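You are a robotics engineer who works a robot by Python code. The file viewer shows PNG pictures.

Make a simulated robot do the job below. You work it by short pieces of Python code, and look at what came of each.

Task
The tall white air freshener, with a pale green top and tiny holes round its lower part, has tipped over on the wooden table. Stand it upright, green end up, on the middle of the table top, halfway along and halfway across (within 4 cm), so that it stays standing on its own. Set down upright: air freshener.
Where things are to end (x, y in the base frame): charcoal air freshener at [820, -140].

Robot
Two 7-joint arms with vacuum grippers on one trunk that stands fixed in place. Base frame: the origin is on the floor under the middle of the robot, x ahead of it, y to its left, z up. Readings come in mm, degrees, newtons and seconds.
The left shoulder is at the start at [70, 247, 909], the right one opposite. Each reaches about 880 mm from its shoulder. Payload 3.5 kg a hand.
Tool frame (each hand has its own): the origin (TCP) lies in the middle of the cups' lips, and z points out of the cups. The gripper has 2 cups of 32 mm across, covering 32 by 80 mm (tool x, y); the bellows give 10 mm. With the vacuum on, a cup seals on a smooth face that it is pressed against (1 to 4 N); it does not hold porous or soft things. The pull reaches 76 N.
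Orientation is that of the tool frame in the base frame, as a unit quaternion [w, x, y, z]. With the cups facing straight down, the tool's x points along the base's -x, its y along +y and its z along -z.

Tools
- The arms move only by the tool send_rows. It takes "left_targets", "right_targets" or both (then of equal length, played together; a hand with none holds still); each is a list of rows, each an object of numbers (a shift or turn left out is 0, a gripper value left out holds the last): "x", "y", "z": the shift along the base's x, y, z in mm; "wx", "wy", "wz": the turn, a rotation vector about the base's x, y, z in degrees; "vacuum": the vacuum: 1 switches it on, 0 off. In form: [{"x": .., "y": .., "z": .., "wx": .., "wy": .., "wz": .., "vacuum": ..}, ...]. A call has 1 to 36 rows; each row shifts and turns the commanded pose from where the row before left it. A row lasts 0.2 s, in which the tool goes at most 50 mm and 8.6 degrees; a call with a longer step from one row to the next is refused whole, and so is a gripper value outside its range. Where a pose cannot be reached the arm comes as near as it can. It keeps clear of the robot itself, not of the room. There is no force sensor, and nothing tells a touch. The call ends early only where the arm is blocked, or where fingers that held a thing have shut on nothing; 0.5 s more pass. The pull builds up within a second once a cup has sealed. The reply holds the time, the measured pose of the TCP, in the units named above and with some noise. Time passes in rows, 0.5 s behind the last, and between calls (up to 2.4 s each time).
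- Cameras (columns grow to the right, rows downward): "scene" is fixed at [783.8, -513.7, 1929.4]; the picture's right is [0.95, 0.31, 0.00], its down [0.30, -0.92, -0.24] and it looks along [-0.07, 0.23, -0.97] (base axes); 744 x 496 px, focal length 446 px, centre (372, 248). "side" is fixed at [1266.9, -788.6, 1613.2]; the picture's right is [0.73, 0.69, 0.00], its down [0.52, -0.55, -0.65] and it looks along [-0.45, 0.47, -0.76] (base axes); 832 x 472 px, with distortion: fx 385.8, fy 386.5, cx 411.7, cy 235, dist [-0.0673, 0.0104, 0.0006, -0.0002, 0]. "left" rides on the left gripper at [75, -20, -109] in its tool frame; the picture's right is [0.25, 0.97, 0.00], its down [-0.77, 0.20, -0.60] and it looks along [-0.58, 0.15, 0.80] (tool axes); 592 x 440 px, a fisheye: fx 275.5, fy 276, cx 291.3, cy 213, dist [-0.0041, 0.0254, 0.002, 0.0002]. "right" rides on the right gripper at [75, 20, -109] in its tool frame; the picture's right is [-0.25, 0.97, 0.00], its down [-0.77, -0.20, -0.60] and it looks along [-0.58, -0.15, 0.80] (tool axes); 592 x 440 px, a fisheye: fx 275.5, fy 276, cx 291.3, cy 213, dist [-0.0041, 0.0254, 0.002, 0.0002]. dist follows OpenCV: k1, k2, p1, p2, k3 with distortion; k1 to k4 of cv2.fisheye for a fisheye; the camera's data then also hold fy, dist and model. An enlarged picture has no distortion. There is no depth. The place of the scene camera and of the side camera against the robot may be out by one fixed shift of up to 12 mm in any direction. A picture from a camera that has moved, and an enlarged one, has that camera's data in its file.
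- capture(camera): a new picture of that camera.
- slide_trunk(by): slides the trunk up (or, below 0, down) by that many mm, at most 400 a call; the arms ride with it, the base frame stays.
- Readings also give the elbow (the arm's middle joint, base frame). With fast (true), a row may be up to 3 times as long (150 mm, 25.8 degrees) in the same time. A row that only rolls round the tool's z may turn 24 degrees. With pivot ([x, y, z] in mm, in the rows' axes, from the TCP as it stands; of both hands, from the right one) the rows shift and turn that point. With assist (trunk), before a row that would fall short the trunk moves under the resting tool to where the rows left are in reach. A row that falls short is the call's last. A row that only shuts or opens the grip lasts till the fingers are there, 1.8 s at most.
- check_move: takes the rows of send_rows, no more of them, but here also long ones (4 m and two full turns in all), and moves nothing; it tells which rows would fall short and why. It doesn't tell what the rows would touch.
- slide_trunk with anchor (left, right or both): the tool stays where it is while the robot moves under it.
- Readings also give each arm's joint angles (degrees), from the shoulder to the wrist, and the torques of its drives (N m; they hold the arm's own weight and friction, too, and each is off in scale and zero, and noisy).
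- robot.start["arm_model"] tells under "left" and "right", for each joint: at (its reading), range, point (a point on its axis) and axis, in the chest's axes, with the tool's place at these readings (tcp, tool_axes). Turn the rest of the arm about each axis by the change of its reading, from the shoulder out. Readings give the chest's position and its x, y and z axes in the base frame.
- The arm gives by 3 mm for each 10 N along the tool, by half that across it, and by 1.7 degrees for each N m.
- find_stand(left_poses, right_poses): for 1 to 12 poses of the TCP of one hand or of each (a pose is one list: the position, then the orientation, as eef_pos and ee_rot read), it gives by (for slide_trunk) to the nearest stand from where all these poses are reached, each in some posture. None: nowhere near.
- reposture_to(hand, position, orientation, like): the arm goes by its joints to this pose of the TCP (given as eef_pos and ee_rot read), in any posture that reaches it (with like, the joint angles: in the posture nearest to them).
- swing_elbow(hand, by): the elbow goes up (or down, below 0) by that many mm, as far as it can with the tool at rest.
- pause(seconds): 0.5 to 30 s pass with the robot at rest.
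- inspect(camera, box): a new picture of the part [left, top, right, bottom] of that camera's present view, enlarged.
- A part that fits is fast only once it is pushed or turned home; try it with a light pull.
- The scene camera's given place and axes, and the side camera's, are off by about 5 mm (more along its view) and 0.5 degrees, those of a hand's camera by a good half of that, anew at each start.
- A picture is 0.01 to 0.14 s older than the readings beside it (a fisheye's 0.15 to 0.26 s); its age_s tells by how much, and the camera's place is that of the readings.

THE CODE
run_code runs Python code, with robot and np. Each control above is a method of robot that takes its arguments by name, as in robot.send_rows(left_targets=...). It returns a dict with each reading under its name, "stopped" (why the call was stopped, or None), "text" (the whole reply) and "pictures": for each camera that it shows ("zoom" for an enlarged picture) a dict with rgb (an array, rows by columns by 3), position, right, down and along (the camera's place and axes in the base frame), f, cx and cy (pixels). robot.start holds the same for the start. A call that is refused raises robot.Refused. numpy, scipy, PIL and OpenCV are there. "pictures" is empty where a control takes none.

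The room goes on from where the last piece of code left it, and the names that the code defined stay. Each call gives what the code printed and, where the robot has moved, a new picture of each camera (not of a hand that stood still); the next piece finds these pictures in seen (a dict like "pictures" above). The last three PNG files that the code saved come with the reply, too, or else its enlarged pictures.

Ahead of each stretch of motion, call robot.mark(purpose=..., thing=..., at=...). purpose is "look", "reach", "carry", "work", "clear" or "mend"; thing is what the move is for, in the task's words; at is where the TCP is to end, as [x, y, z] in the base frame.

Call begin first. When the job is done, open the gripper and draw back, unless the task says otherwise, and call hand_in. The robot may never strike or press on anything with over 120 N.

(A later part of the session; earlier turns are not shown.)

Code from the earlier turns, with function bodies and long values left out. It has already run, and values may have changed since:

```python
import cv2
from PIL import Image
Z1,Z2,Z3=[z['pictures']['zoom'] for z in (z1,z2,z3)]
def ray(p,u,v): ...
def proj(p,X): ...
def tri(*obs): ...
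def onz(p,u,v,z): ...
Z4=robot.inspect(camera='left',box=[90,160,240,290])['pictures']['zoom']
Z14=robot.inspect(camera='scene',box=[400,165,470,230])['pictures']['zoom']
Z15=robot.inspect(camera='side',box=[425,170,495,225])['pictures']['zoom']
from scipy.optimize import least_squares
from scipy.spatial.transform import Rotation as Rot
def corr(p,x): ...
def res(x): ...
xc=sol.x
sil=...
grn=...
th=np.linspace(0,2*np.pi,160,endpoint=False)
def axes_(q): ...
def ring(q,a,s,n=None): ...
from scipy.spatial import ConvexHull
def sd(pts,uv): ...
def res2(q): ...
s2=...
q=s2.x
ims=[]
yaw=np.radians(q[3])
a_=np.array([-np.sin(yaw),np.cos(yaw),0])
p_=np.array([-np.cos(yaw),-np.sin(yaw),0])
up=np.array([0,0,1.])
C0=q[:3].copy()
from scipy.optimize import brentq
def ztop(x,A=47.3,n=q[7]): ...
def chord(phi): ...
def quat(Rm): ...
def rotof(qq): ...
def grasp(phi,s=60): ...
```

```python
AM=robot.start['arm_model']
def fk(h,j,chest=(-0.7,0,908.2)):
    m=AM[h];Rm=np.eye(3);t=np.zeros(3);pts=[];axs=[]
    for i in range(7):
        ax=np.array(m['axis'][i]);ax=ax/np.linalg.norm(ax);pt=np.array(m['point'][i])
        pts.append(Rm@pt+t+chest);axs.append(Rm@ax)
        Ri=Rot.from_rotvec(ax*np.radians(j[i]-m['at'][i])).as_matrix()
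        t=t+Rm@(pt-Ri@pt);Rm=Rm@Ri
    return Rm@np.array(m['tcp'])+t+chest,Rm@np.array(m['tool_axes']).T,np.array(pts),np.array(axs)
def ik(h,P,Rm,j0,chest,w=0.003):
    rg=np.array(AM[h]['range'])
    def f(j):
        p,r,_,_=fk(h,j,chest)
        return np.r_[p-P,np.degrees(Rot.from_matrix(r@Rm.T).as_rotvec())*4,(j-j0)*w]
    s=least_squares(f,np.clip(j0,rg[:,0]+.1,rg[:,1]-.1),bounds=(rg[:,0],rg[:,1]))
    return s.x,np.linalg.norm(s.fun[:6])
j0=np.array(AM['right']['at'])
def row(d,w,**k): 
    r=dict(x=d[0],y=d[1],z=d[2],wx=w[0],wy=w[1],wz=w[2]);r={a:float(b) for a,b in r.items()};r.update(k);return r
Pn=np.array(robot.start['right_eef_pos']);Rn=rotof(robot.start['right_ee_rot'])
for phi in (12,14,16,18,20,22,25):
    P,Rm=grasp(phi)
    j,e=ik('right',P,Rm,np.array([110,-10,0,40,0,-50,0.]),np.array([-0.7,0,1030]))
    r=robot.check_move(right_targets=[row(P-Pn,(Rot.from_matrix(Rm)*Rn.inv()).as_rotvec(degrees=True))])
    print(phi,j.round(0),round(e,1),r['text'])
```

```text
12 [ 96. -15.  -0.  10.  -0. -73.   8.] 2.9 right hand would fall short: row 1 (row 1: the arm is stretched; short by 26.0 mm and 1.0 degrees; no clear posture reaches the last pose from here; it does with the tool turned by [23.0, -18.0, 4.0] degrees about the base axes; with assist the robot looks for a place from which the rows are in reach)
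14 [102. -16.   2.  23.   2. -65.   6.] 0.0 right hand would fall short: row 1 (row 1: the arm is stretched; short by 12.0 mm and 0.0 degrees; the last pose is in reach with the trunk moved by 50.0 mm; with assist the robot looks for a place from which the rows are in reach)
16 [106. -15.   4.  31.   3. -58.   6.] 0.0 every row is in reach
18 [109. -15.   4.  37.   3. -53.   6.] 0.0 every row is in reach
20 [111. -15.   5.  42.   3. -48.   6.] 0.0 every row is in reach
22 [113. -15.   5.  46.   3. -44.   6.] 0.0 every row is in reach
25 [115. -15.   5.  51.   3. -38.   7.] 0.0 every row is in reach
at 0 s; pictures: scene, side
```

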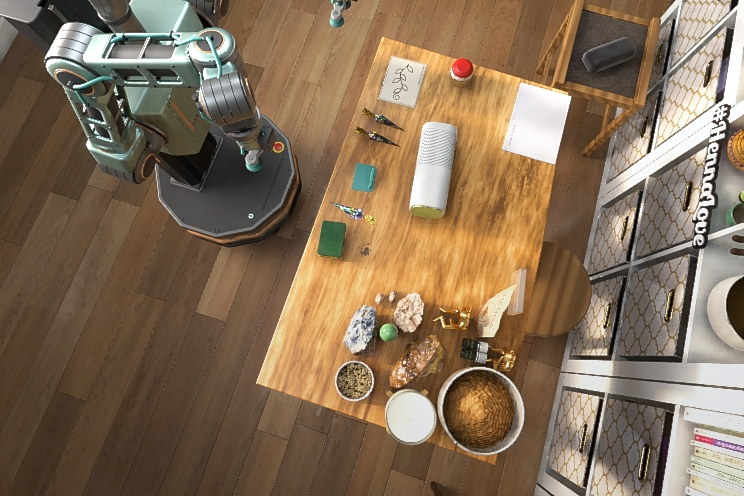

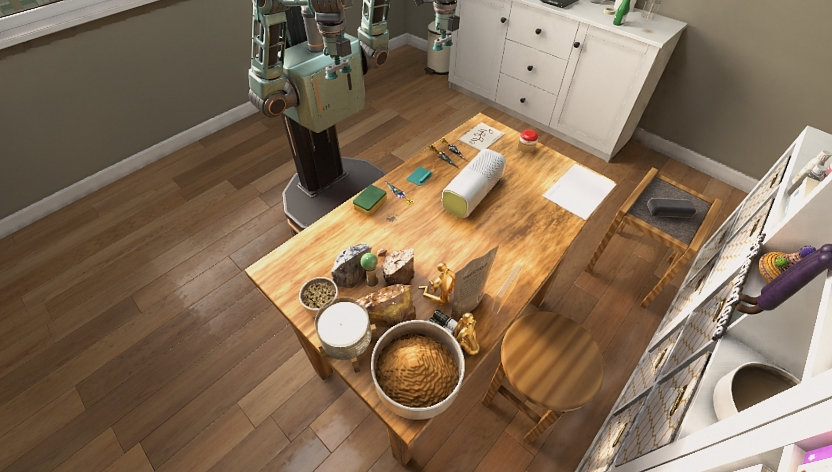

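```python
TAB=758.3; SG=60.; LB=234.5
PHI=15
_,RG=grasp(PHI); XO=20.
PG=C0+a_*SG+p_*XO+up*ztop(XO); NG=-RG[:,2]; RGr=Rot.from_matrix(RG)
def ease(t): return t*t*(3-2*t)
def bez(c,t):
    c=[np.array(x,float) for x in c]
    while len(c)>1: c=[(1-t)*u+t*v for u,v in zip(c,c[1:])]
    return c[0]
def slerp(A,B,t): return Rot.from_rotvec((B*A.inv()).as_rotvec()*t)*A
def torows(P,Rr,poses):
    rows=[]
    for p,r in poses:
        rows.append(row(p-P,(r*Rr.inv()).as_rotvec(degrees=True)));P,Rr=p,r
    return rows
def reach_path(Pn,Rn,n=16):
    PP=PG+NG*40
    return [(bez([Pn,PP+NG*110,PP],ease(t)),slerp(Rn,RGr,ease(min(1,t*1.25)))) for t in np.arange(1,n+1)/n]
# object in tool frame
qq=q.copy();qq[4]=qq[5]=0
body=np.r_[ring(qq,47.3,-3),ring(qq,47.3,LB)]
bodyT=RGr.inv().apply(body-PG); botT=RGr.inv().apply(C0+a_*LB-PG)
def place_rot(psi):
    tz=np.array([np.cos(np.radians(psi)),np.sin(np.radians(psi)),0]);ty=-up
    return Rot.from_matrix(np.stack([np.cross(ty,tz),ty,tz],1))
RF=place_rot(0); PF=np.array([820,-140,TAB])-RF.apply(botT)
print(PG,PF,np.degrees((RF*RGr.inv()).magnitude()))
PL=PG+up*35+p_*8
def carry_path(PL,RL,PE,RE,n=24):
    return [(bez([PL,PL+[-10,0,70],PE+[0,20,25],PE],ease(t)),slerp(RL,RE,ease(t))) for t in np.arange(1,n+1)/n]
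cp=carry_path(PL,RGr,PF+up*30,RF)
j=np.array([105,-15,3,25,2,-60,6.])
for p,r in cp[::2]+[(PF,RF)]:
    W=r.apply(bodyT)+p;j,e=ik('right',p,r.as_matrix(),j,np.array([-0.7,0,988]))
    print(p.round(0),'low',W[W[:,2].argmin()].round(0),j.round(0),round(e,1))
Pn2=Pn+up*80
poses=reach_path(Pn2,Rn)[1::2]+[(PG-NG*7,RGr),(PL,RGr)]+cp[1::2]+[(PF,RF),(PF+[-100,0,20],RF)]
print(robot.check_move(right_targets=torows(Pn2,Rn,poses))['text'])
```

```text
[781.858 -56.936 852.164] [ 769.834 -147.264  932.8  ] 107.88340468279222
[774. -58. 888.] low [764. 116. 793.] [112. -15.   4.  29.   2. -67.   6.] 0.0
[773. -58. 896.] low [754. 110. 792.] [115. -16.   2.  34.   2. -63.   5.] 0.0
[771. -60. 909.] low [747.  96. 790.] [120. -19.  -0.  41.   1. -57.   2.] 0.0
[770. -66. 925.] low [742.  72. 786.] [125. -22.  -4.  50.   1. -49.  -2.] 0.0
[769. -75. 941.] low [742.  38. 782.] [130. -23.   2.  59.  13. -38. -17.] 0.0
[768. -88. 955.] low [751.  -3. 778.] [134. -23.   5.  67.  20. -24. -27.] 0.0
[ 768. -103.  965.] low [766. -49. 776.] [137. -23.   6.  76.  23.  -9. -35.] 0.0
[ 769. -117.  970.] low [786. -92. 776.] [137. -23.   5.  82.  24.   6. -41.] 0.0
[ 769. -130.  971.] low [ 807. -130.  779.] [137. -23.   3.  87.  24.  20. -46.] 0.0
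[ 770. -139.  969.] low [ 827. -157.  782.] [135. -23.   0.  90.  23.  32. -50.] 0.0
[ 770. -144.  966.] low [ 841. -176.  786.] [133. -23.  -2.  92.  22.  40. -54.] 0.0
[ 770. -147.  963.] low [ 850. -184.  788.] [132. -23.  -4.  92.  21.  45. -56.] 0.0
[ 770. -147.  933.] low [832. -94. 758.] [128. -23.  -3.  92.  24.  48. -55.] 0.0
every row is in reach
at 0 s; pictures: scene, side
```

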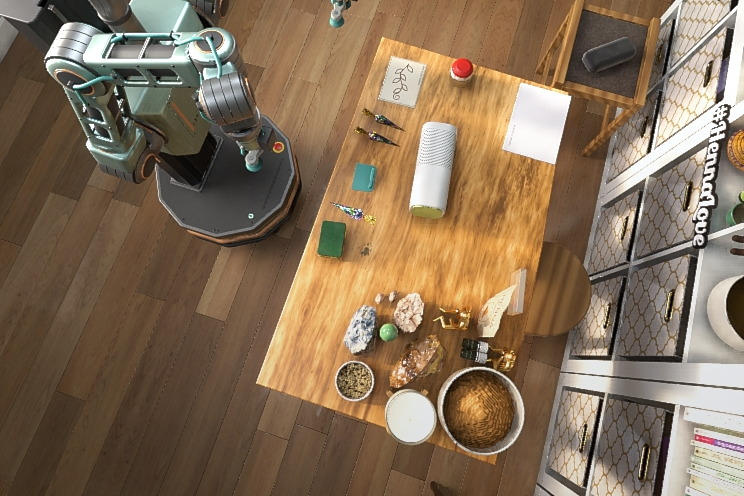

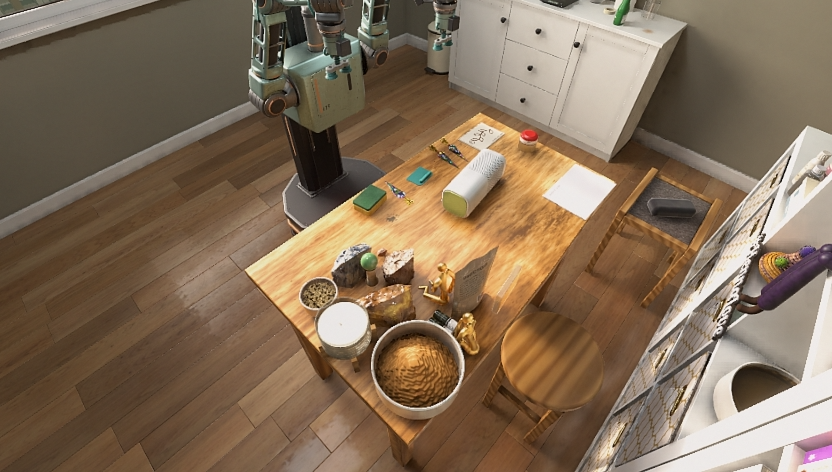

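```python
robot.mark(purpose='reach',thing='air freshener',at=[float(v) for v in PG])
r=robot.slide_trunk(by=80);print(r['text'])
Pn=np.array(r['right_eef_pos']);Rn=rotof(r['right_ee_rot'])
poses=reach_path(Pn,Rn,18);rows=torows(Pn,Rn,poses)
print(max(np.linalg.norm([w['x'],w['y'],w['z']]) for w in rows))
if max(np.linalg.norm([w['x'],w['y'],w['z']]) for w in rows)>49:
    poses=reach_path(Pn,Rn,20);rows=torows(Pn,Rn,poses)
c=robot.check_move(right_targets=rows)['text'];print(c)
if c.startswith('every'):
    r=robot.send_rows(right_targets=rows);print(r['text']);Pc,Rc=poses[-1];print(Pc,quat(Rc.as_matrix()))
```

```text
time_s: 1.5
left_eef_pos: [496.4, 174.3, 1158.6]
left_ee_rot: [0.001, 0.001, 1.0, 0.0]
left_joint angles: [169.0, -1.8, 14.2, 81.4, 21.1, -87.3, -6.9]
left_joint torques: [15.15, 2.36, 0.88, -10.64, -0.05, -0.22, 0.13]
left_elbow: [169.8, 229.2, 1332.4]
right_eef_pos: [458.5, -211.5, 1196.4]
right_ee_rot: [-0.001, 0.0, 1.0, 0.0]
right_joint angles: [169.6, -8.5, 6.7, 74.9, 62.9, -98.0, -54.5]
right_joint torques: [11.82, 2.82, -1.19, -6.88, 0.01, 0.01, 0.01]
right_elbow: [164.8, -191.4, 1330.0]
trunk travel left (down, up): [-484.0, 356.0]
chest position: [0.3, -0.6, 988.6]
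chest axes: [[1.0, 0.0, -0.0006], [0.0, 1.0, -0.0001], [0.0006, 0.0001, 1.0]]
44.57205986982801
every row is in reach
time_s: 5.5
left_eef_pos: [493.0, 174.1, 1159.2]
left_ee_rot: [0.001, 0.001, 1.0, 0.0]
left_joint angles: [169.0, -1.8, 14.2, 81.5, 21.2, -87.2, -6.9]
left_joint torques: [14.07, 3.72, 1.03, -10.07, -0.01, -0.11, 0.23]
left_elbow: [167.2, 228.4, 1337.1]
right_eef_pos: [771.2, -56.8, 892.2]
right_ee_rot: [0.13, -0.067, 0.989, 0.009]
right_joint angles: [107.7, -16.8, 12.1, 19.6, 28.6, -70.3, -17.4]
right_joint torques: [25.25, 2.77, 0.32, -7.22, 0.05, 0.36, -0.08]
right_elbow: [401.7, -135.3, 1064.0]
right joints allow a turn about the tool's z of: [190.0, -210.0]
trunk travel left (down, up): [-484.0, 356.0]
chest position: [0.1, -0.4, 990.0]
chest axes: [[1.0, 0.0, 0.0], [0.0, 1.0, 0.0], [0.0, 0.0, 1.0]]
[771.598 -58.323 890.801] [np.float64(0.13023195062991255), np.float64(-0.06653372924876476), np.float64(0.9892098746053772), np.float64(0.00875933162940345)]
at 5 s; pictures: scene, right, left, side
```

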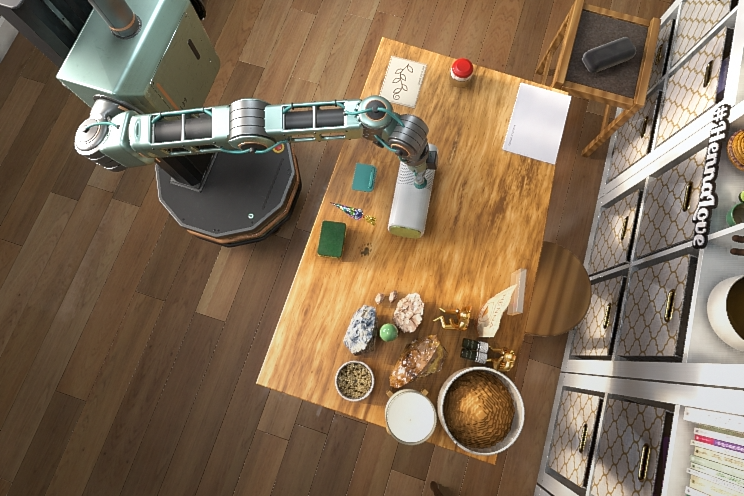

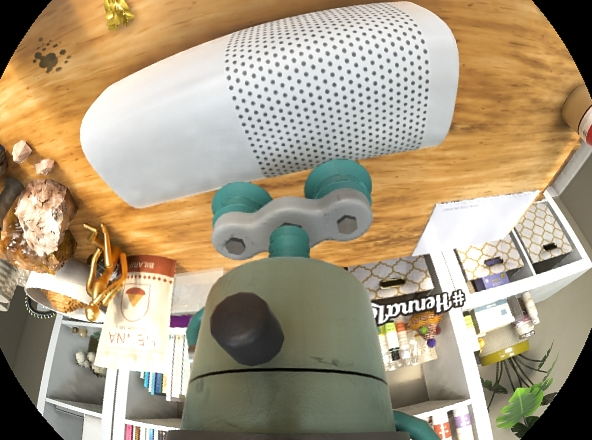

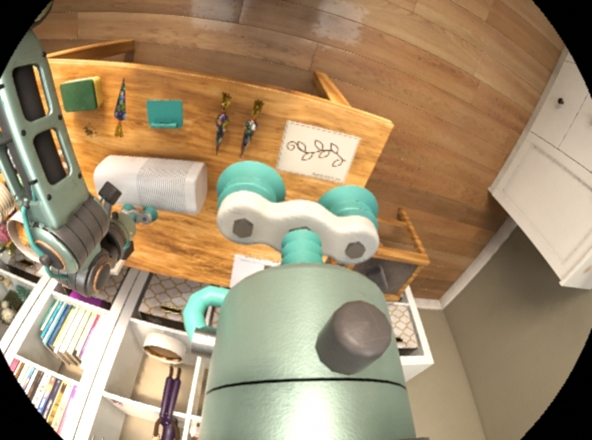

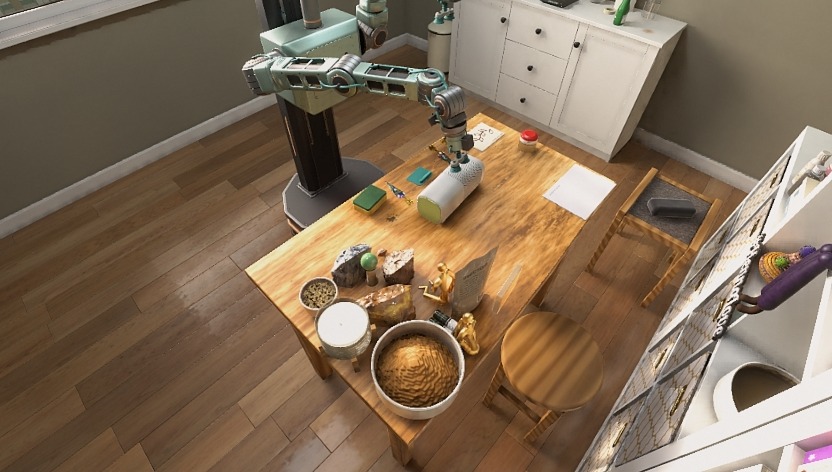

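```python
def zoom(c,b):
    z=robot.inspect(camera=c,box=b)['pictures']['zoom'];z['cam']=c;return z
R1=robot.capture(camera='right')['pictures']['right'];R1['cam']='right'
print(np.abs(R1['rgb'].astype(int)-seen['right']['rgb']).mean())
Y1=zoom('scene',[360,135,470,245]);Y2=zoom('side',[400,145,500,230]);Y3=zoom('left',[85,130,220,240])
```

```text
10.940238533988534
at 5 s; pictures: 055_zoom.png, 056_zoom.png, 057_zoom.png
```

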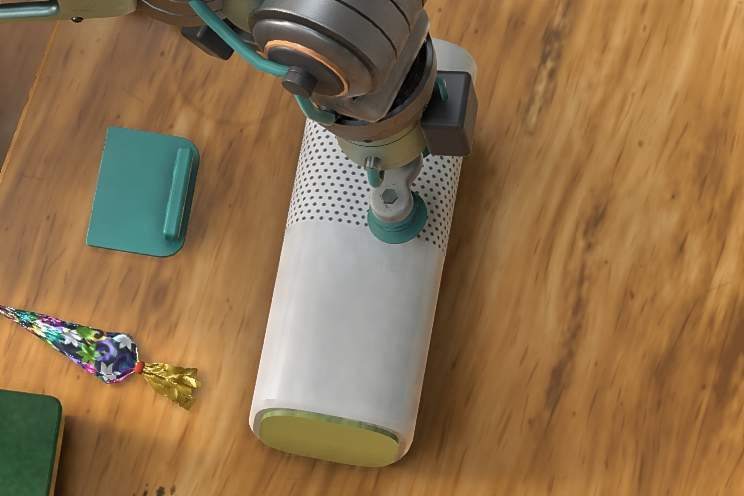

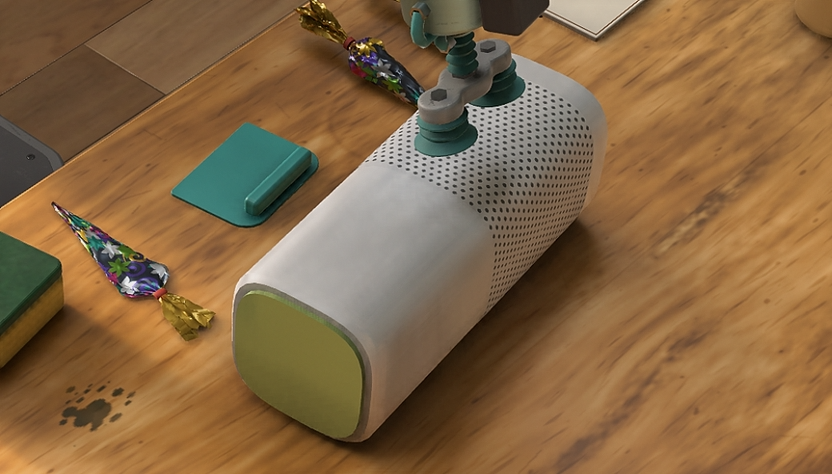

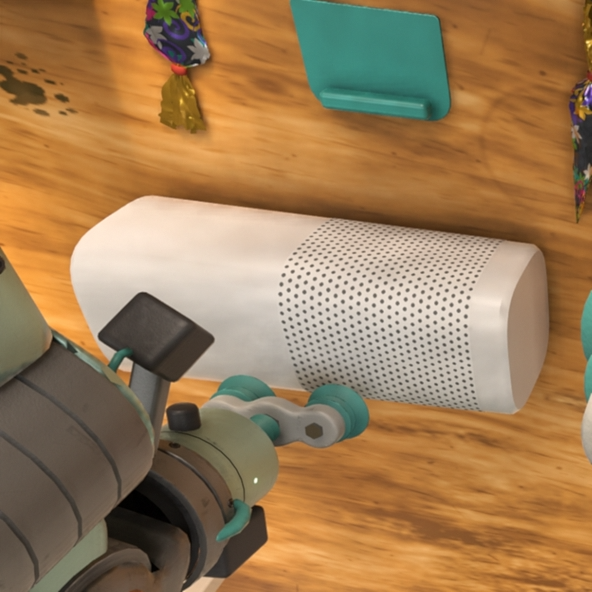

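```python
sil=[(Y1,[(305,120),(285,235),(252,400),(460,180),(444,260),(414,435),(440,39),(465,50),(476,66)]),
(Y2,[(415,114),(365,162),(245,275),(580,217),(490,313),(378,428),(520,55),(560,72),(595,97),(606,125)]),
(Y3,[(155,196),(330,219),(500,239),(300,389),(400,401),(480,410),(110,213),(80,240),(71,265),(80,305),(544,258),(549,310),(540,375),(522,406)]),
(R1,[(230,33),(310,13),(390,2),(150,64),(105,90),(81,132),(95,172),(135,207),(200,193),(262,177),(400,152),(430,146),(453,115),(459,60),(440,17)])]
grn=[(Y1,[(259,432),(266,419),(290,416),(340,422),(380,432),(398,445),(393,461),(370,467),(320,462),(275,451)]),
(Y2,[(255,291),(290,303),(330,323),(353,345),(362,380),(359,415),(345,436),(310,427),(270,405),(245,380),(236,345),(240,310)])]
q_old=q.copy()
s2=least_squares(res2,np.r_[765,-178,q[2:]],loss='soft_l1',
  bounds=([700,-260,780,-10,-5,-20,35,2.2,150,30,0,35],[900,0,830,30,5,20,60,8,300,55,10,60]))
q=s2.x;print(q.round(2),np.abs(res2(q)).mean(),np.abs(res2(q)).max());print(res2(q).round(1))
ims=[]
for p in (Y1,Y2,Y3,R1):
    im=p['rgb'].copy()
    for rg in (ring(q,q[6],0),ring(q,q[11],q[8]),ring(q,q[9],-q[10]),ring(q,q[6],108)):
        cv2.polylines(im,[proj(corr(p,xc),rg).round().astype(np.int32)],True,(255,0,0),1)
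    for sy in(-24,24):
        rg=rotof(r['right_ee_rot']).apply(np.stack([16*np.cos(th),sy+16*np.sin(th),0*th],1))+r['right_eef_pos']
        cv2.polylines(im,[proj(corr(p,xc),rg).round().astype(np.int32)],True,(255,255,0),1)
    ims.append(cv2.copyMakeBorder(im,0,592-im.shape[0],0,832-im.shape[1],cv2.BORDER_CONSTANT))
Image.fromarray(np.vstack([np.hstack(ims[:2]),np.hstack(ims[2:])])).save('fit.png')
```

```text
[ 771.8  -183.81  805.91    6.62   -0.58   -0.5    47.58    3.28  232.36
   40.19    5.48   48.21] 1.5852189281118936 14.274805284903948
[ 0.3 -1.6 -0.   1.1 -0.9 -0.3  1.  -0.4 -1.6  0.5 -0.4 -0.9  0.1  1.5
  0.1  0.9  0.7 -0.5 -2.7  2.2 -0.5 -0.7 -1.9 -0.3  0.4  0.9 -0.1  0.4
 -1.1  0.3  1.7  1.6 -1.9 14.3 11.3 -0.3  6.7 -2.7 -1.6  2.7  1.1 -0.1
 -2.4  2.9  3.5 -0.  -0.4 -5.2  0.5 -1.8 -1.5  0.2 -0.4 -0.6 -0.3  0.4
  2.7  2.4  2.4  1.8  3.1  2.2 -0.2 -0.6  0.1  0.2  0.1 -0.8 -0.9 -3.1]
at 5 s; pictures: fit.png
```

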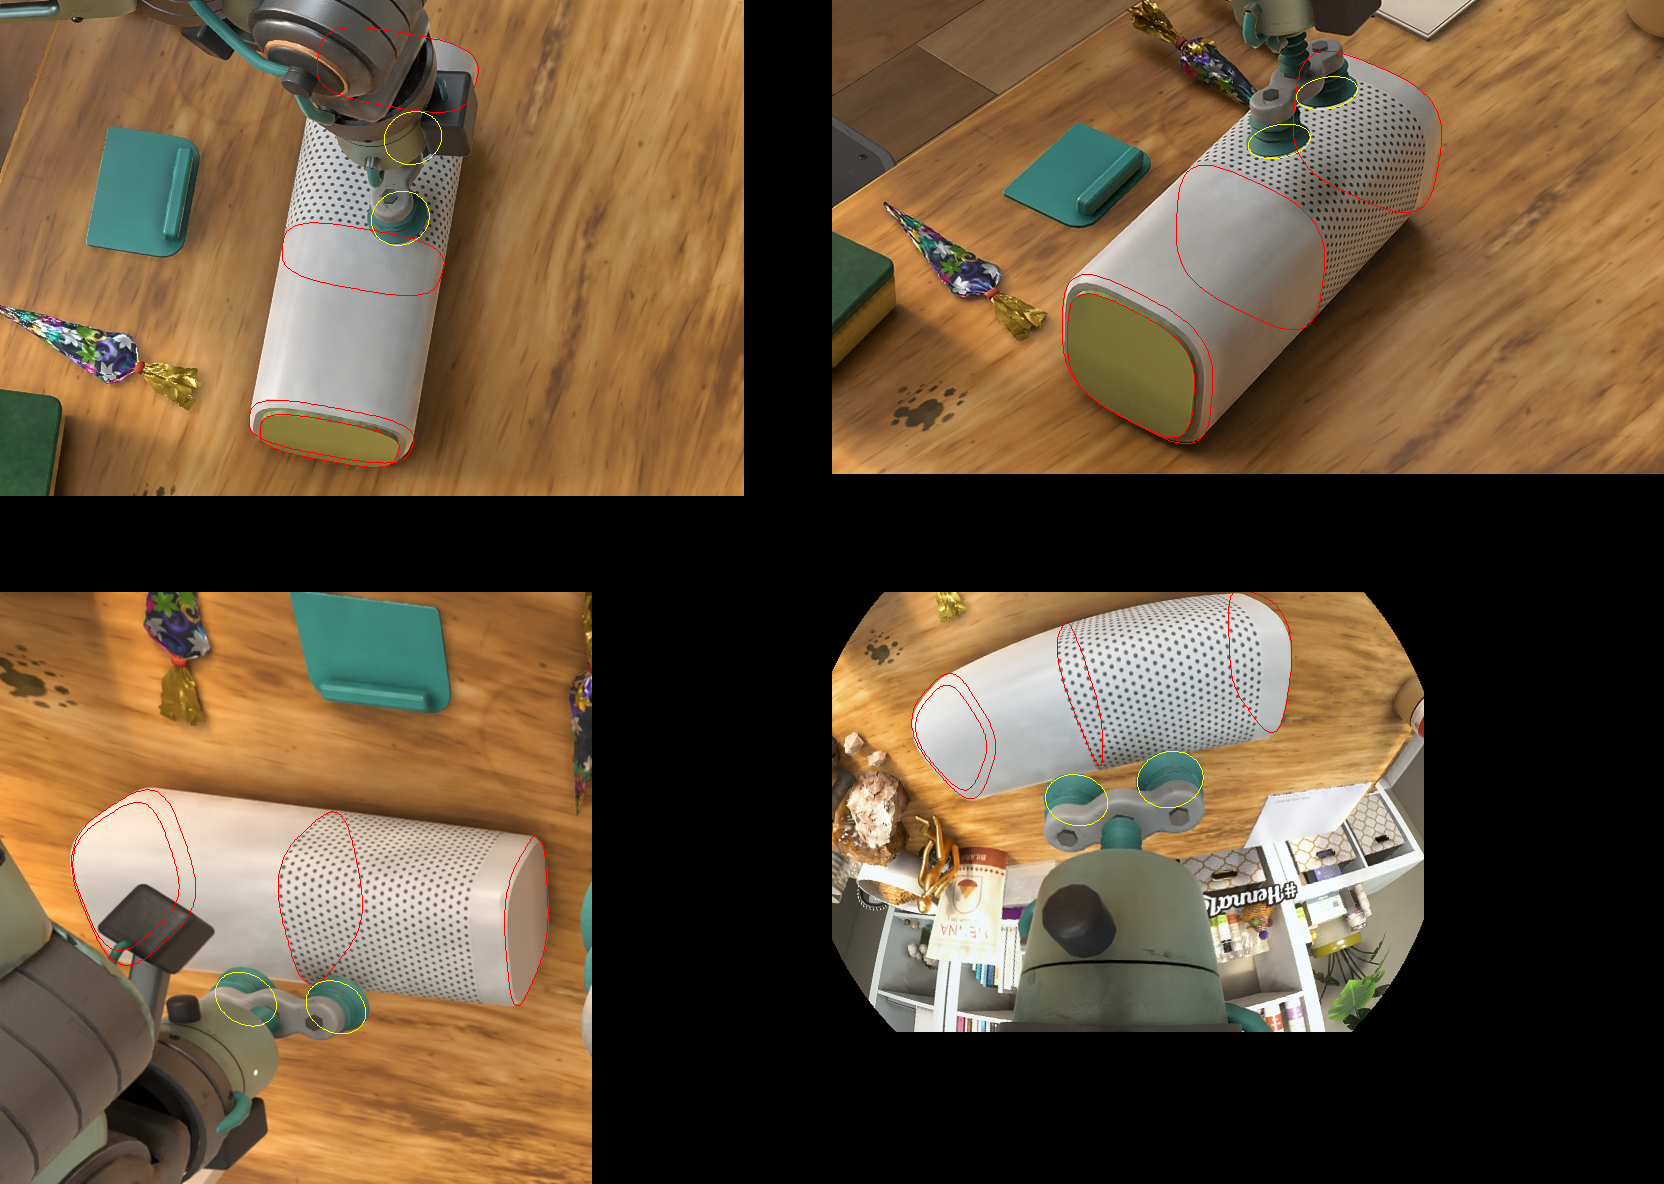

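```python
def res2(q):
    r=[]
    body=np.concatenate([ring(q,q[6]+(q[11]-q[6])*t,q[8]*t) for t in np.linspace(0,1,9)])
    for p,uv in sil: r+=list(sd(proj(corr(p,xc),body),uv))
    for p,uv in grn: r+=list(sd(proj(corr(p,xc),ring(q,q[9],-q[10])),uv))
    return np.array(r)
s2=least_squares(res2,q,loss='soft_l1',bounds=([700,-260,780,-10,-5,-20,35,2.2,150,30,0,35],[900,0,830,30,5,20,60,8,300,55,10,60]))
q=s2.x;print(q.round(2),np.abs(res2(q)).mean(),np.abs(res2(q)).max())
yaw=np.radians(q[3]); a_=np.array([-np.sin(yaw),np.cos(yaw),0]); p_=np.array([-np.cos(yaw),-np.sin(yaw),0])
C0=q[:3].copy()
PHI=5;XO=11.;SG=60.
_,RG=grasp(PHI);RGr=Rot.from_matrix(RG);NG=-RG[:,2]
PG=C0+a_*SG+p_*XO+up*ztop(XO);print(PG,chord(PHI))
Pn=np.array(r['right_eef_pos']);Rn=Rc
n=8;PP=PG+NG*12
poses=[(bez([Pn,PG+NG*42,PP],ease(t)),slerp(Rn,RGr,ease(t))) for t in np.arange(1,n+1)/n]
print(robot.check_move(right_targets=torows(Pn,Rn,poses+[(PG-NG*8,RGr),(PG+up*40+p_*5,RGr)]))['text'])
j=np.array(r['right_joint angles'])
for p,rr in poses:
    j,e=ik('right',p,rr.as_matrix(),j,np.array([0,0,989.]));print(p.round(0),j.round(0),round(e,1))
```

```text
[ 772.01 -183.98  806.3     6.58   -0.64   -1.92   47.34    3.29  232.62
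   40.22    5.47   47.89] 1.2041998871548154 5.003374854310209
[ 754.211 -125.64   853.509] (13.20258197787182, np.float64(47.129221778105965), np.float64(1.219809443301274))
every row is in reach
[769. -63. 892.] [109. -16.  13.  21.  30. -70. -19.] 0.0
[765. -77. 892.] [110. -15.  15.  25.  32. -68. -21.] 0.0
[760. -94. 891.] [112. -13.  16.  28.  33. -68. -23.] 0.0
[ 756. -109.  887.] [112. -12.  15.  30.  33. -69. -24.] 0.0
[ 754. -119.  881.] [112. -11.  14.  29.  33. -71. -24.] 0.0
[ 753. -124.  874.] [110. -11.  12.  28.  31. -73. -23.] 0.0
[ 753. -126.  868.] [108. -11.  10.  25.  29. -76. -22.] 0.0
[ 753. -126.  865.] [108. -11.  10.  24.  29. -77. -21.] 0.0
at 5 s; pictures: scene, side
```

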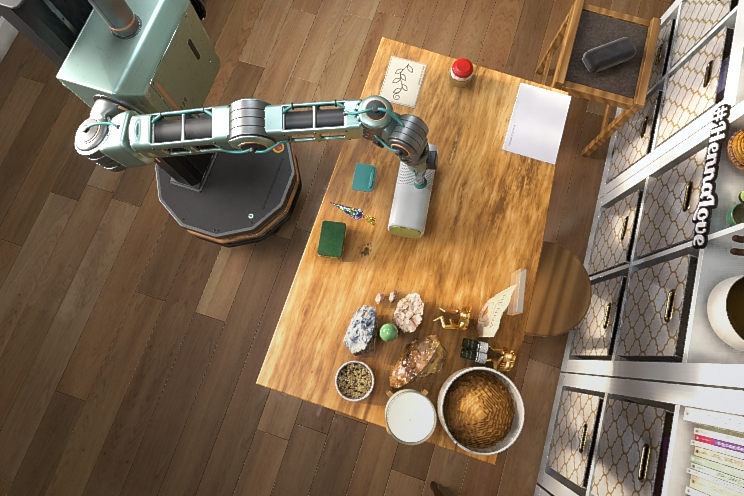

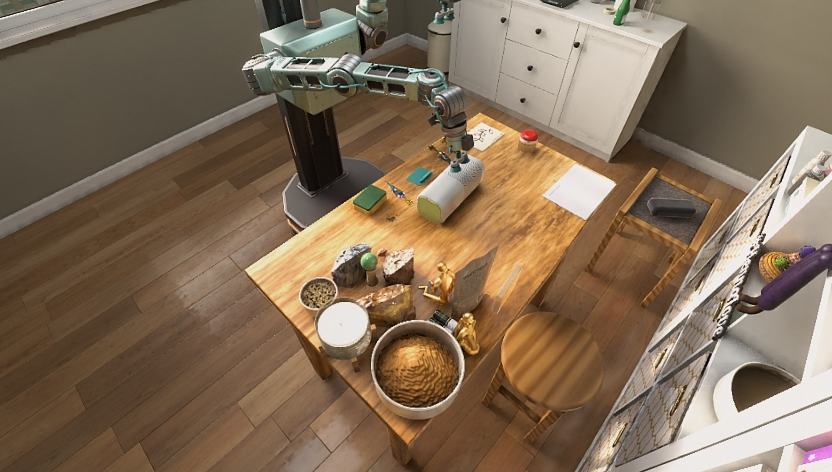

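```python
Pn=(Pc+np.array(r['right_eef_pos']))/2
n=11;PE=PG-NG*6
poses=[(bez([Pn,PG+NG*45,PG+NG*22,PE],ease(t)),slerp(Rc,RGr,ease(min(1,t*1.4)))) for t in np.arange(1,n+1)/n]
rows=torows(Pn,Rc,poses);rows[-4]['vacuum']=1;rows+=[row([0]*3,[0]*3)]*3
robot.mark(purpose='reach',thing='air freshener',at=[float(v) for v in PE])
r=robot.send_rows(right_targets=rows);print(r['text']);Pc,Rc=poses[-1];print(Pc)
Y2=zoom('side',[400,145,500,230]);Y3=zoom('left',[85,130,220,240])
```

```text
time_s: 8.4
left_eef_pos: [491.9, 174.3, 1161.1]
left_ee_rot: [0.002, 0.001, 1.0, 0.0]
left_joint angles: [169.0, -1.7, 14.2, 81.5, 21.2, -87.2, -6.9]
left_joint torques: [14.64, 2.96, 1.11, -10.43, 0.0, -0.21, 0.2]
left_elbow: [167.2, 228.4, 1337.1]
right_eef_pos: [752.9, -126.6, 854.9]
right_ee_rot: [0.047, -0.057, 0.997, 0.001]
right_joint angles: [107.3, -11.2, 10.5, 25.7, 28.6, -74.3, -21.0]
right_joint torques: [-30.42, -2.07, 2.36, 19.57, -0.61, 0.78, -0.01]
right_elbow: [414.0, -173.7, 1063.8]
right joints allow a turn about the tool's z of: [200.0, -200.0]
trunk travel left (down, up): [-484.0, 356.0]
chest position: [-1.3, -0.1, 989.1]
chest axes: [[1.0, -0.0001, 0.0015], [0.0001, 1.0, -0.0001], [-0.0015, 0.0001, 1.0]]
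[ 754.731 -125.58   847.531]
at 8 s; pictures: scene, right, side, 061_zoom.png, 062_zoom.png
```

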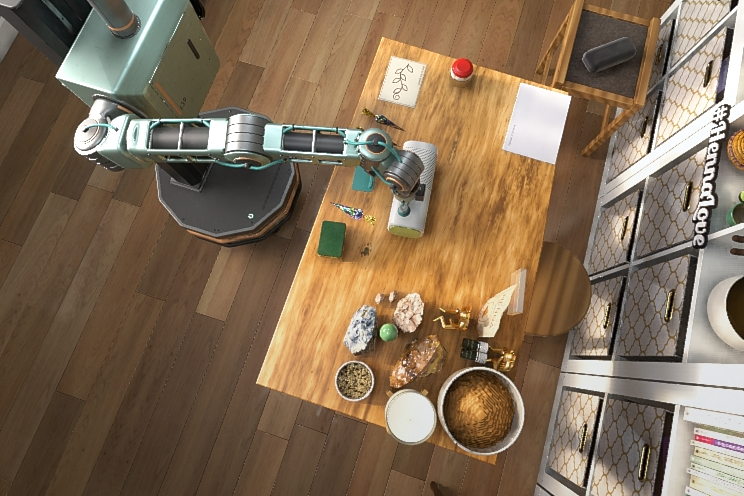

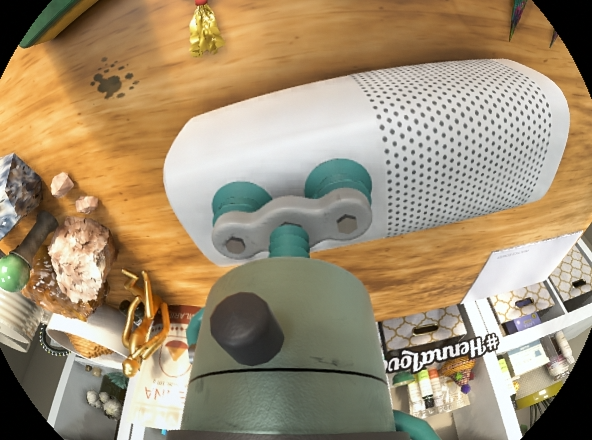

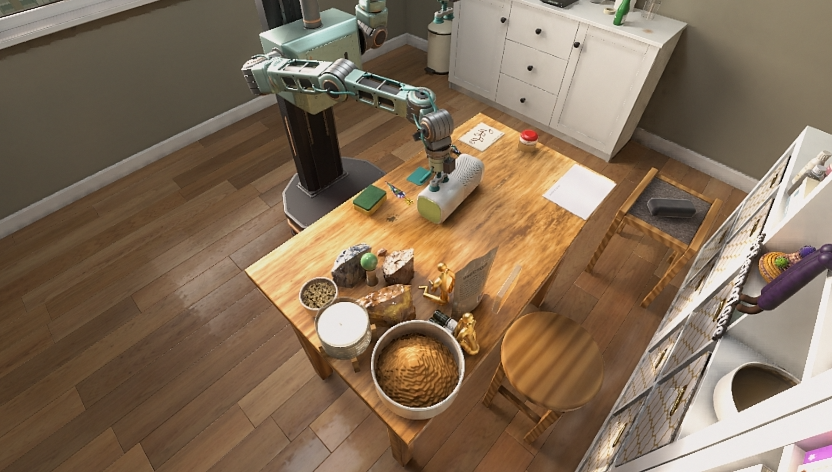

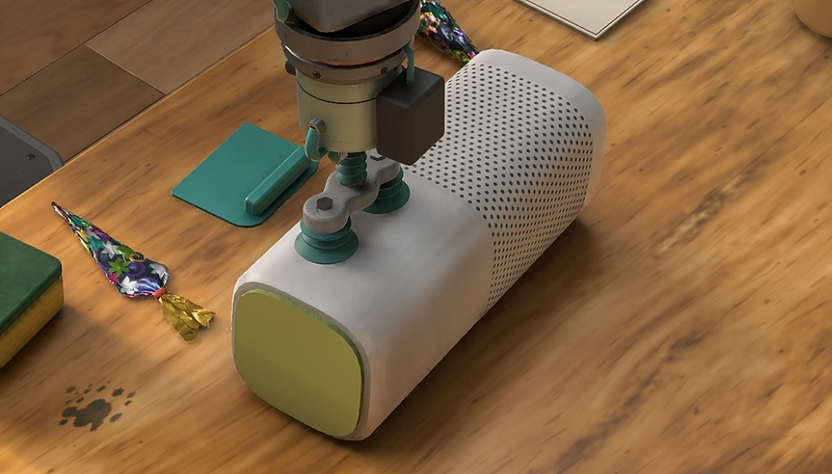

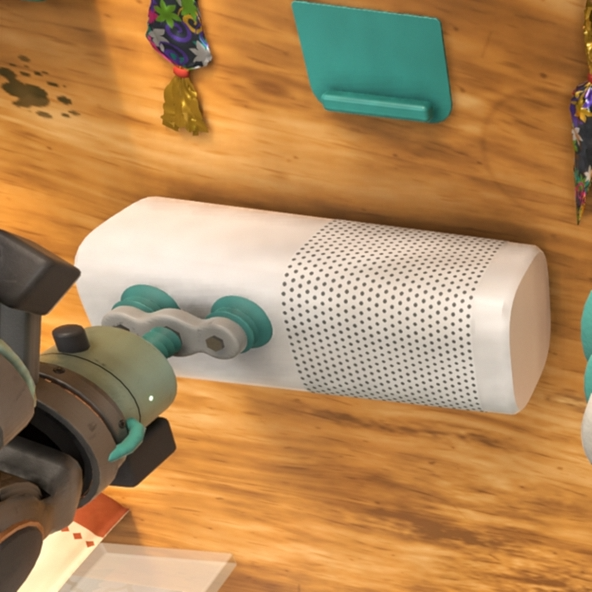

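```python
rg_=r; RGRAB=dict(seen['right']);RGRAB['cam']='right'
n=7;PL=PG+up*42+p_*3
poses=[(Pc+(PL-Pc)*ease(t),Rc) for t in np.arange(1,n+1)/n]
robot.mark(purpose='carry',thing='air freshener',at=[float(v) for v in PL])
r=robot.send_rows(right_targets=torows(Pc,Rc,poses));print(r['text']);Pc,Rc=poses[-1];print(Pc)
Y2=zoom('side',[400,135,510,230]);Y3=zoom('left',[75,130,220,250])
```

```text
time_s: 10.2
left_eef_pos: [495.4, 174.9, 1160.4]
left_ee_rot: [0.001, 0.001, 1.0, 0.0]
left_joint angles: [169.0, -1.8, 14.1, 81.3, 21.1, -87.5, -6.9]
left_joint torques: [14.73, 3.73, 1.37, -10.2, -0.01, -0.14, 0.2]
left_elbow: [167.7, 229.3, 1333.8]
right_eef_pos: [751.9, -125.2, 895.6]
right_ee_rot: [0.044, -0.057, 0.997, 0.003]
right_joint angles: [109.8, -11.7, 8.6, 23.1, 28.1, -80.1, -20.8]
right_joint torques: [-21.17, -0.91, 1.61, 15.81, -0.06, 0.65, -0.04]
right_elbow: [409.9, -170.4, 1076.0]
right joints allow a turn about the tool's z of: [200.0, -200.0]
trunk travel left (down, up): [-484.0, 356.0]
chest position: [-0.3, 0.1, 988.2]
chest axes: [[1.0, 0.0, -0.0006], [0.0, 1.0, 0.0001], [0.0006, -0.0001, 1.0]]
[ 751.231 -125.984  895.509]
at 10 s; pictures: scene, right, side, 065_zoom.png, 066_zoom.png
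```

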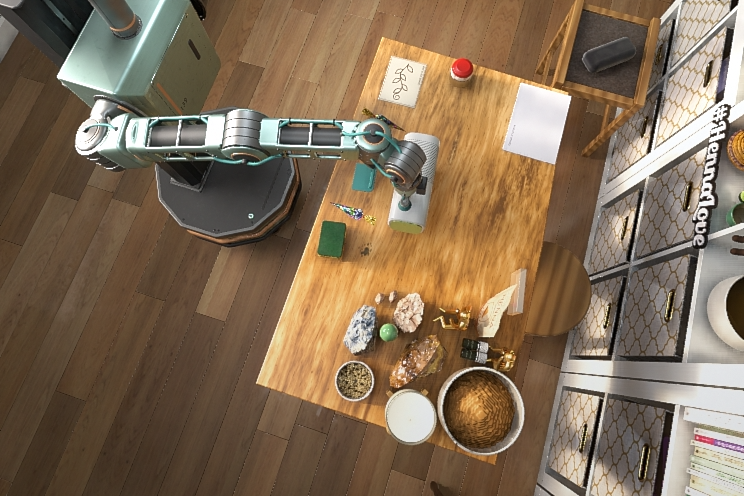

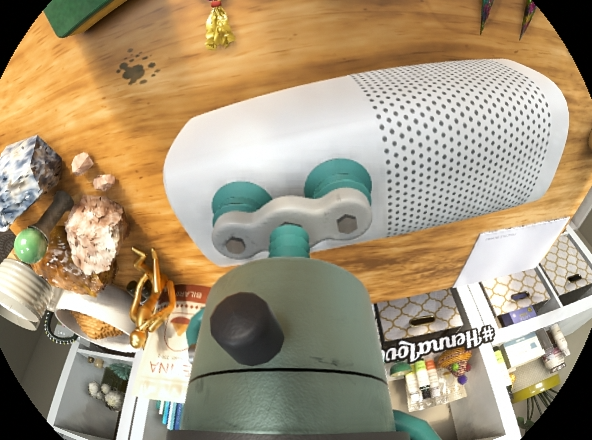

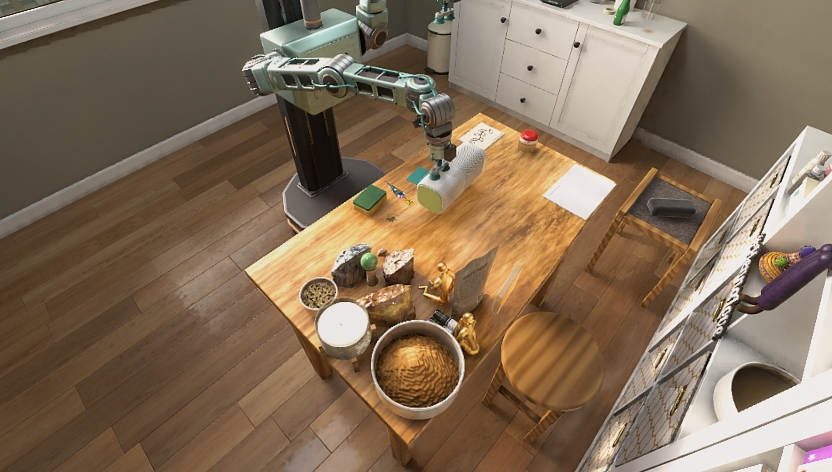

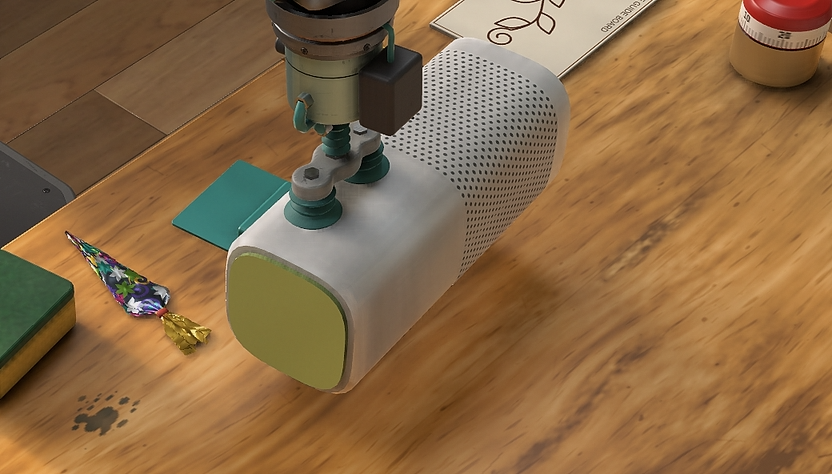

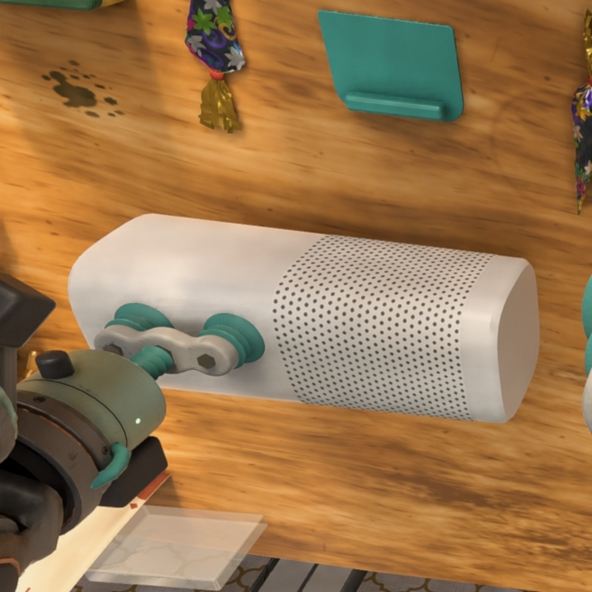

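```python
Pg=np.array([753.3,-126.0,854.7]);TAB=758.5
qq=q.copy();qq[4]=qq[5]=0;qq[2]=805.8
body=np.r_[ring(qq,47.5,-5),ring(qq,47.5,LB)]
bodyT=RGr.inv().apply(body-Pg); botT=RGr.inv().apply(qq[:3]+a_*LB-Pg);print(botT)
RF=place_rot(0); PF=np.array([820,-140,TAB])-RF.apply(botT);print(PF)
PE=PF+up*20;n=28
poses=[(bez([Pc,Pc+[-5,0,95],PE+[0,0,60],PE],ease(t)),slerp(Rc,RF,ease(min(1,t*1.1)))) for t in np.arange(1,n+1)/n]
low=[(rr.apply(bodyT)+p) for p,rr in poses];print([int(W[:,2].min()-TAB) for W in low],np.concatenate(low).min(0),np.concatenate(low).max(0))
rows=torows(Pc,Rc,poses)
c=robot.check_move(right_targets=rows+torows(PE,RF,[(PF-up*4,RF),(PF+[-100,0,20],RF)]))['text'];print(c)
if c.startswith('every') and min(W[:,2].min()-TAB for W in low)>18:
    robot.mark(purpose='carry',thing='air freshener',at=[float(v) for v in PF])
    r=robot.send_rows(right_targets=rows);print(r['text']);Pc,Rc=poses[-1];print(Pc,quat(Rc.as_matrix()))
    Y1=zoom('scene',[370,145,490,255]);Y2=zoom('side',[405,125,525,240]);Y3=zoom('left',[40,150,170,300])
```

```text
[ -7.639 174.753  49.755]
[ 770.245 -147.639  933.253]
[40, 40, 41, 41, 40, 40, 39, 38, 36, 35, 34, 33, 32, 31, 31, 31, 31, 32, 32, 32, 32, 31, 29, 27, 25, 22, 20, 20] [ 673.184 -225.44   778.5  ] [ 879.061   54.398 1052.523]
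every row is in reach
time_s: 17.0
left_eef_pos: [495.4, 174.8, 1160.2]
left_ee_rot: [0.001, 0.001, 1.0, 0.0]
left_joint angles: [169.0, -1.8, 14.1, 81.3, 21.1, -87.5, -6.9]
left_joint torques: [14.29, 3.16, 1.4, -10.15, 0.02, -0.13, 0.21]
left_elbow: [167.7, 229.3, 1333.8]
right_eef_pos: [771.0, -148.1, 954.6]
right_ee_rot: [-0.501, 0.502, -0.497, 0.5]
right_joint angles: [131.0, -9.6, 10.3, 92.5, 21.8, 50.6, -74.6]
right_joint torques: [26.8, 6.91, -3.13, -27.16, -0.04, 2.28, 0.01]
right_elbow: [356.2, -181.5, 1198.0]
right joints allow a turn about the tool's z of: [360.0, -20.0]
trunk travel left (down, up): [-484.0, 356.0]
chest position: [-0.3, -0.1, 988.2]
chest axes: [[1.0, 0.0, -0.0006], [0.0, 1.0, 0.0002], [0.0006, -0.0002, 1.0]]
[ 770.245 -147.639  953.253] [np.float64(0.5000000000000001), np.float64(-0.5), np.float64(0.5), np.float64(-0.5)]
at 17 s; pictures: scene, right, side, 070_zoom.png, 071_zoom.png, 072_zoom.png
```

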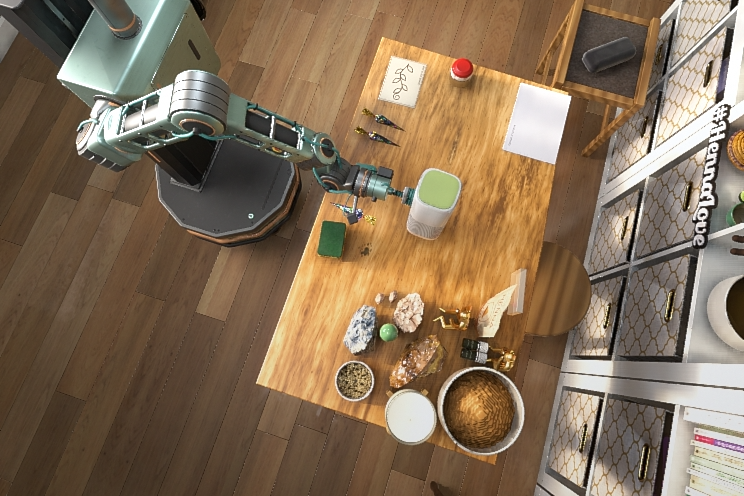

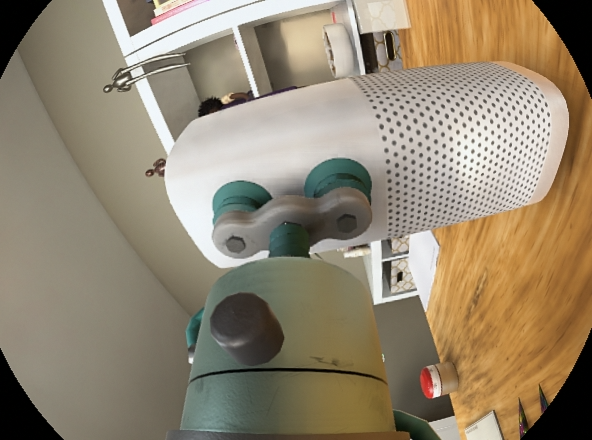

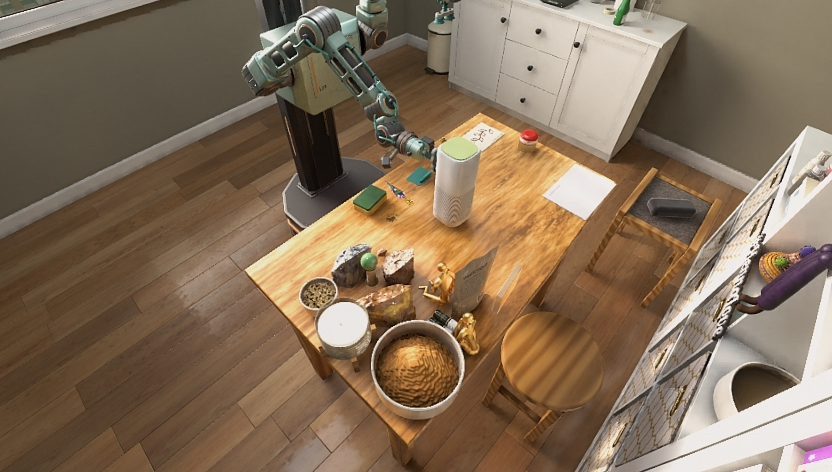

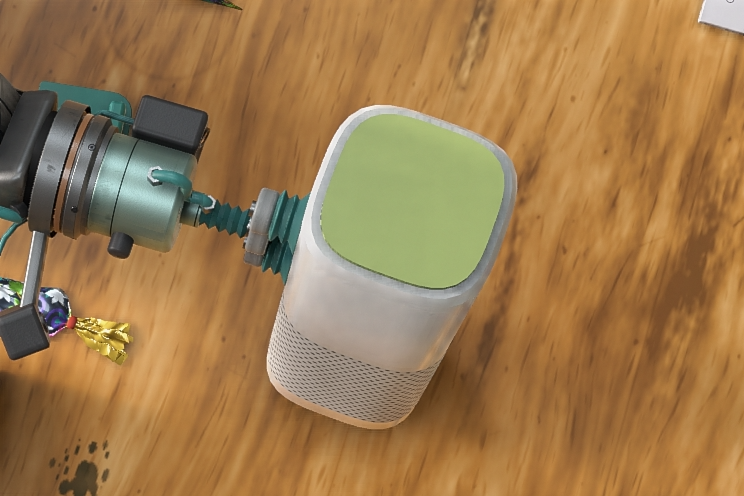

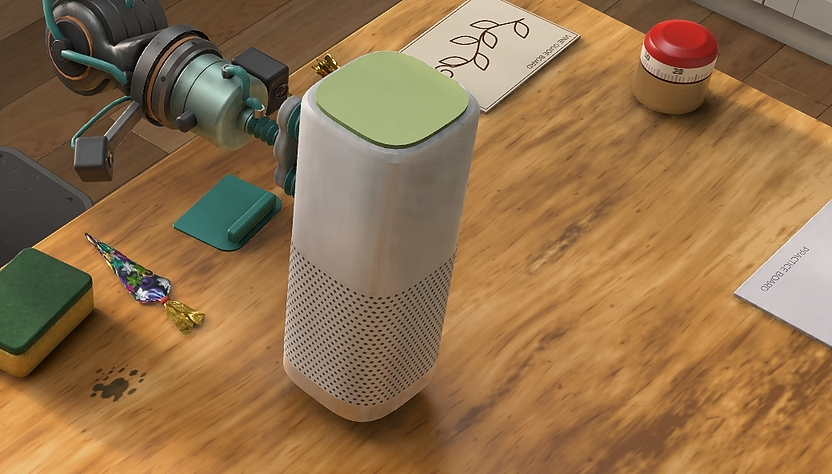

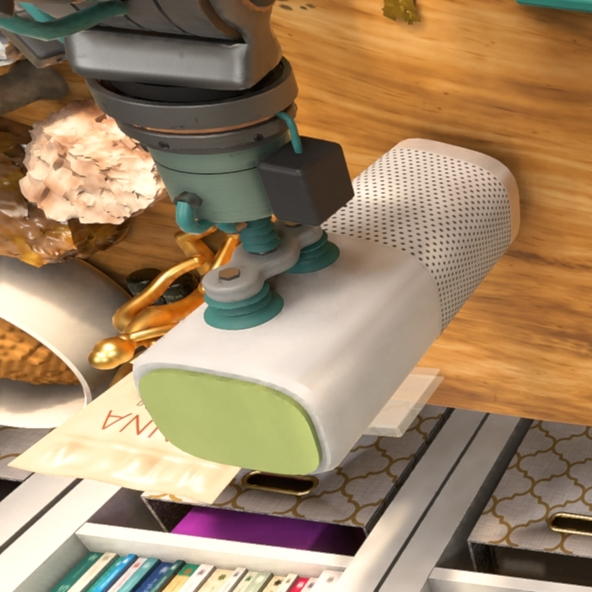

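```python
def axes_(q): return (Rot.from_euler('XYZ',[q[4],q[5],q[3]],degrees=True)*Rot.from_euler('X',-90,degrees=True)).as_matrix()
sil=[(Y1,[(325,155),(292,268),(269,350),(270,382),(295,404),(340,422),(380,429),(405,417),(440,362),(480,292),(516,200),(505,155),(440,118),(385,105),(348,119)]),
(Y2,[(301,110),(293,240),(283,360),(295,385),(330,411),(360,422),(395,410),(430,380),(440,350),(457,250),(477,120)]),
(Y3,[(360,175),(398,145),(420,138),(470,150),(505,168),(520,200),(517,235),(442,332),(380,412),(340,462),(140,355),(190,315)])]
grn=[(Y1,[(385,114),(420,119),(465,134),(495,153),(504,185),(494,230),(475,268),(445,287),(405,282),(360,266),(328,245),(321,215),(332,172),(352,130)]),
(Y2,[(385,51),(415,58),(450,78),(468,98),(455,119),(425,136),(392,145),(360,134),(328,114),(316,95),(330,74),(360,57)]),
(Y3,[(165,372),(220,378),(270,391),(300,410),(314,440),(317,468),(295,475),(240,467),(190,453),(165,435),(145,405),(140,382)])]
s2=least_squares(res2,[820,-140,1013,-5,0,0,47.3,3.3,232.5,40.2,5.5,47.5],loss='soft_l1',bounds=([700,-260,950,-30,-15,-15,35,2.2,150,30,0,35],[900,0,1100,30,15,15,60,8,300,55,10,60]))
qu=s2.x;print(qu.round(2),np.abs(res2(qu)).mean(),np.abs(res2(qu)).max())
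b=ring(qu,45,qu[8]);print('bottom',b.mean(0),b[:,2].min(),b[:,2].max())
```

```text
[ 816.33 -134.13 1009.59   -2.75   -0.13    0.11   47.53    3.24  226.8
   40.8     8.35   47.99] 1.1586995151818875 4.4256280032908535
bottom [ 815.875 -134.624  782.793] 782.6404416637987 782.944752165934
at 17 s; pictures: none, as the robot has not moved
```

```python
PE=Pc+[2,-2,-22.5];n=8
poses=[(bez([Pc,PE+up*6,PE],ease(t)),Rc) for t in np.arange(1,n+1)/n]
robot.mark(purpose='carry',thing='air freshener',at=[float(v) for v in PE])
Yb=Y2;r_b=r
r=robot.send_rows(right_targets=torows(Pc,Rc,poses));print(r['text']);Pc,Rc=poses[-1];print(Pc)
Y2=zoom('side',[405,125,525,240]);Y4=zoom('side',[420,195,490,240]);Y3=zoom('left',[40,150,170,300])
```

```text
time_s: 18.9
left_eef_pos: [495.2, 174.8, 1160.4]
left_ee_rot: [0.001, 0.001, 1.0, 0.0]
left_joint angles: [169.0, -1.8, 14.1, 81.3, 21.1, -87.4, -6.9]
left_joint torques: [14.34, 3.01, 1.29, -10.13, 0.01, -0.06, 0.22]
left_elbow: [167.7, 229.3, 1333.8]
right_eef_pos: [771.8, -150.3, 932.0]
right_ee_rot: [0.502, -0.5, 0.496, -0.501]
right_joint angles: [128.0, -9.7, 9.9, 91.6, 22.6, 53.0, -73.8]
right_joint torques: [27.52, 6.84, -3.07, -26.76, -0.02, 1.86, 0.0]
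right_elbow: [365.4, -182.1, 1183.2]
right joints allow a turn about the tool's z of: [360.0, -20.0]
trunk travel left (down, up): [-484.0, 356.0]
chest position: [-0.5, -0.1, 988.2]
chest axes: [[1.0, 0.0, -0.0004], [0.0, 1.0, 0.0002], [0.0004, -0.0002, 1.0]]
[ 772.245 -149.639  930.753]
at 19 s; pictures: scene, right, side, 075_zoom.png, 076_zoom.png, 077_zoom.png
```

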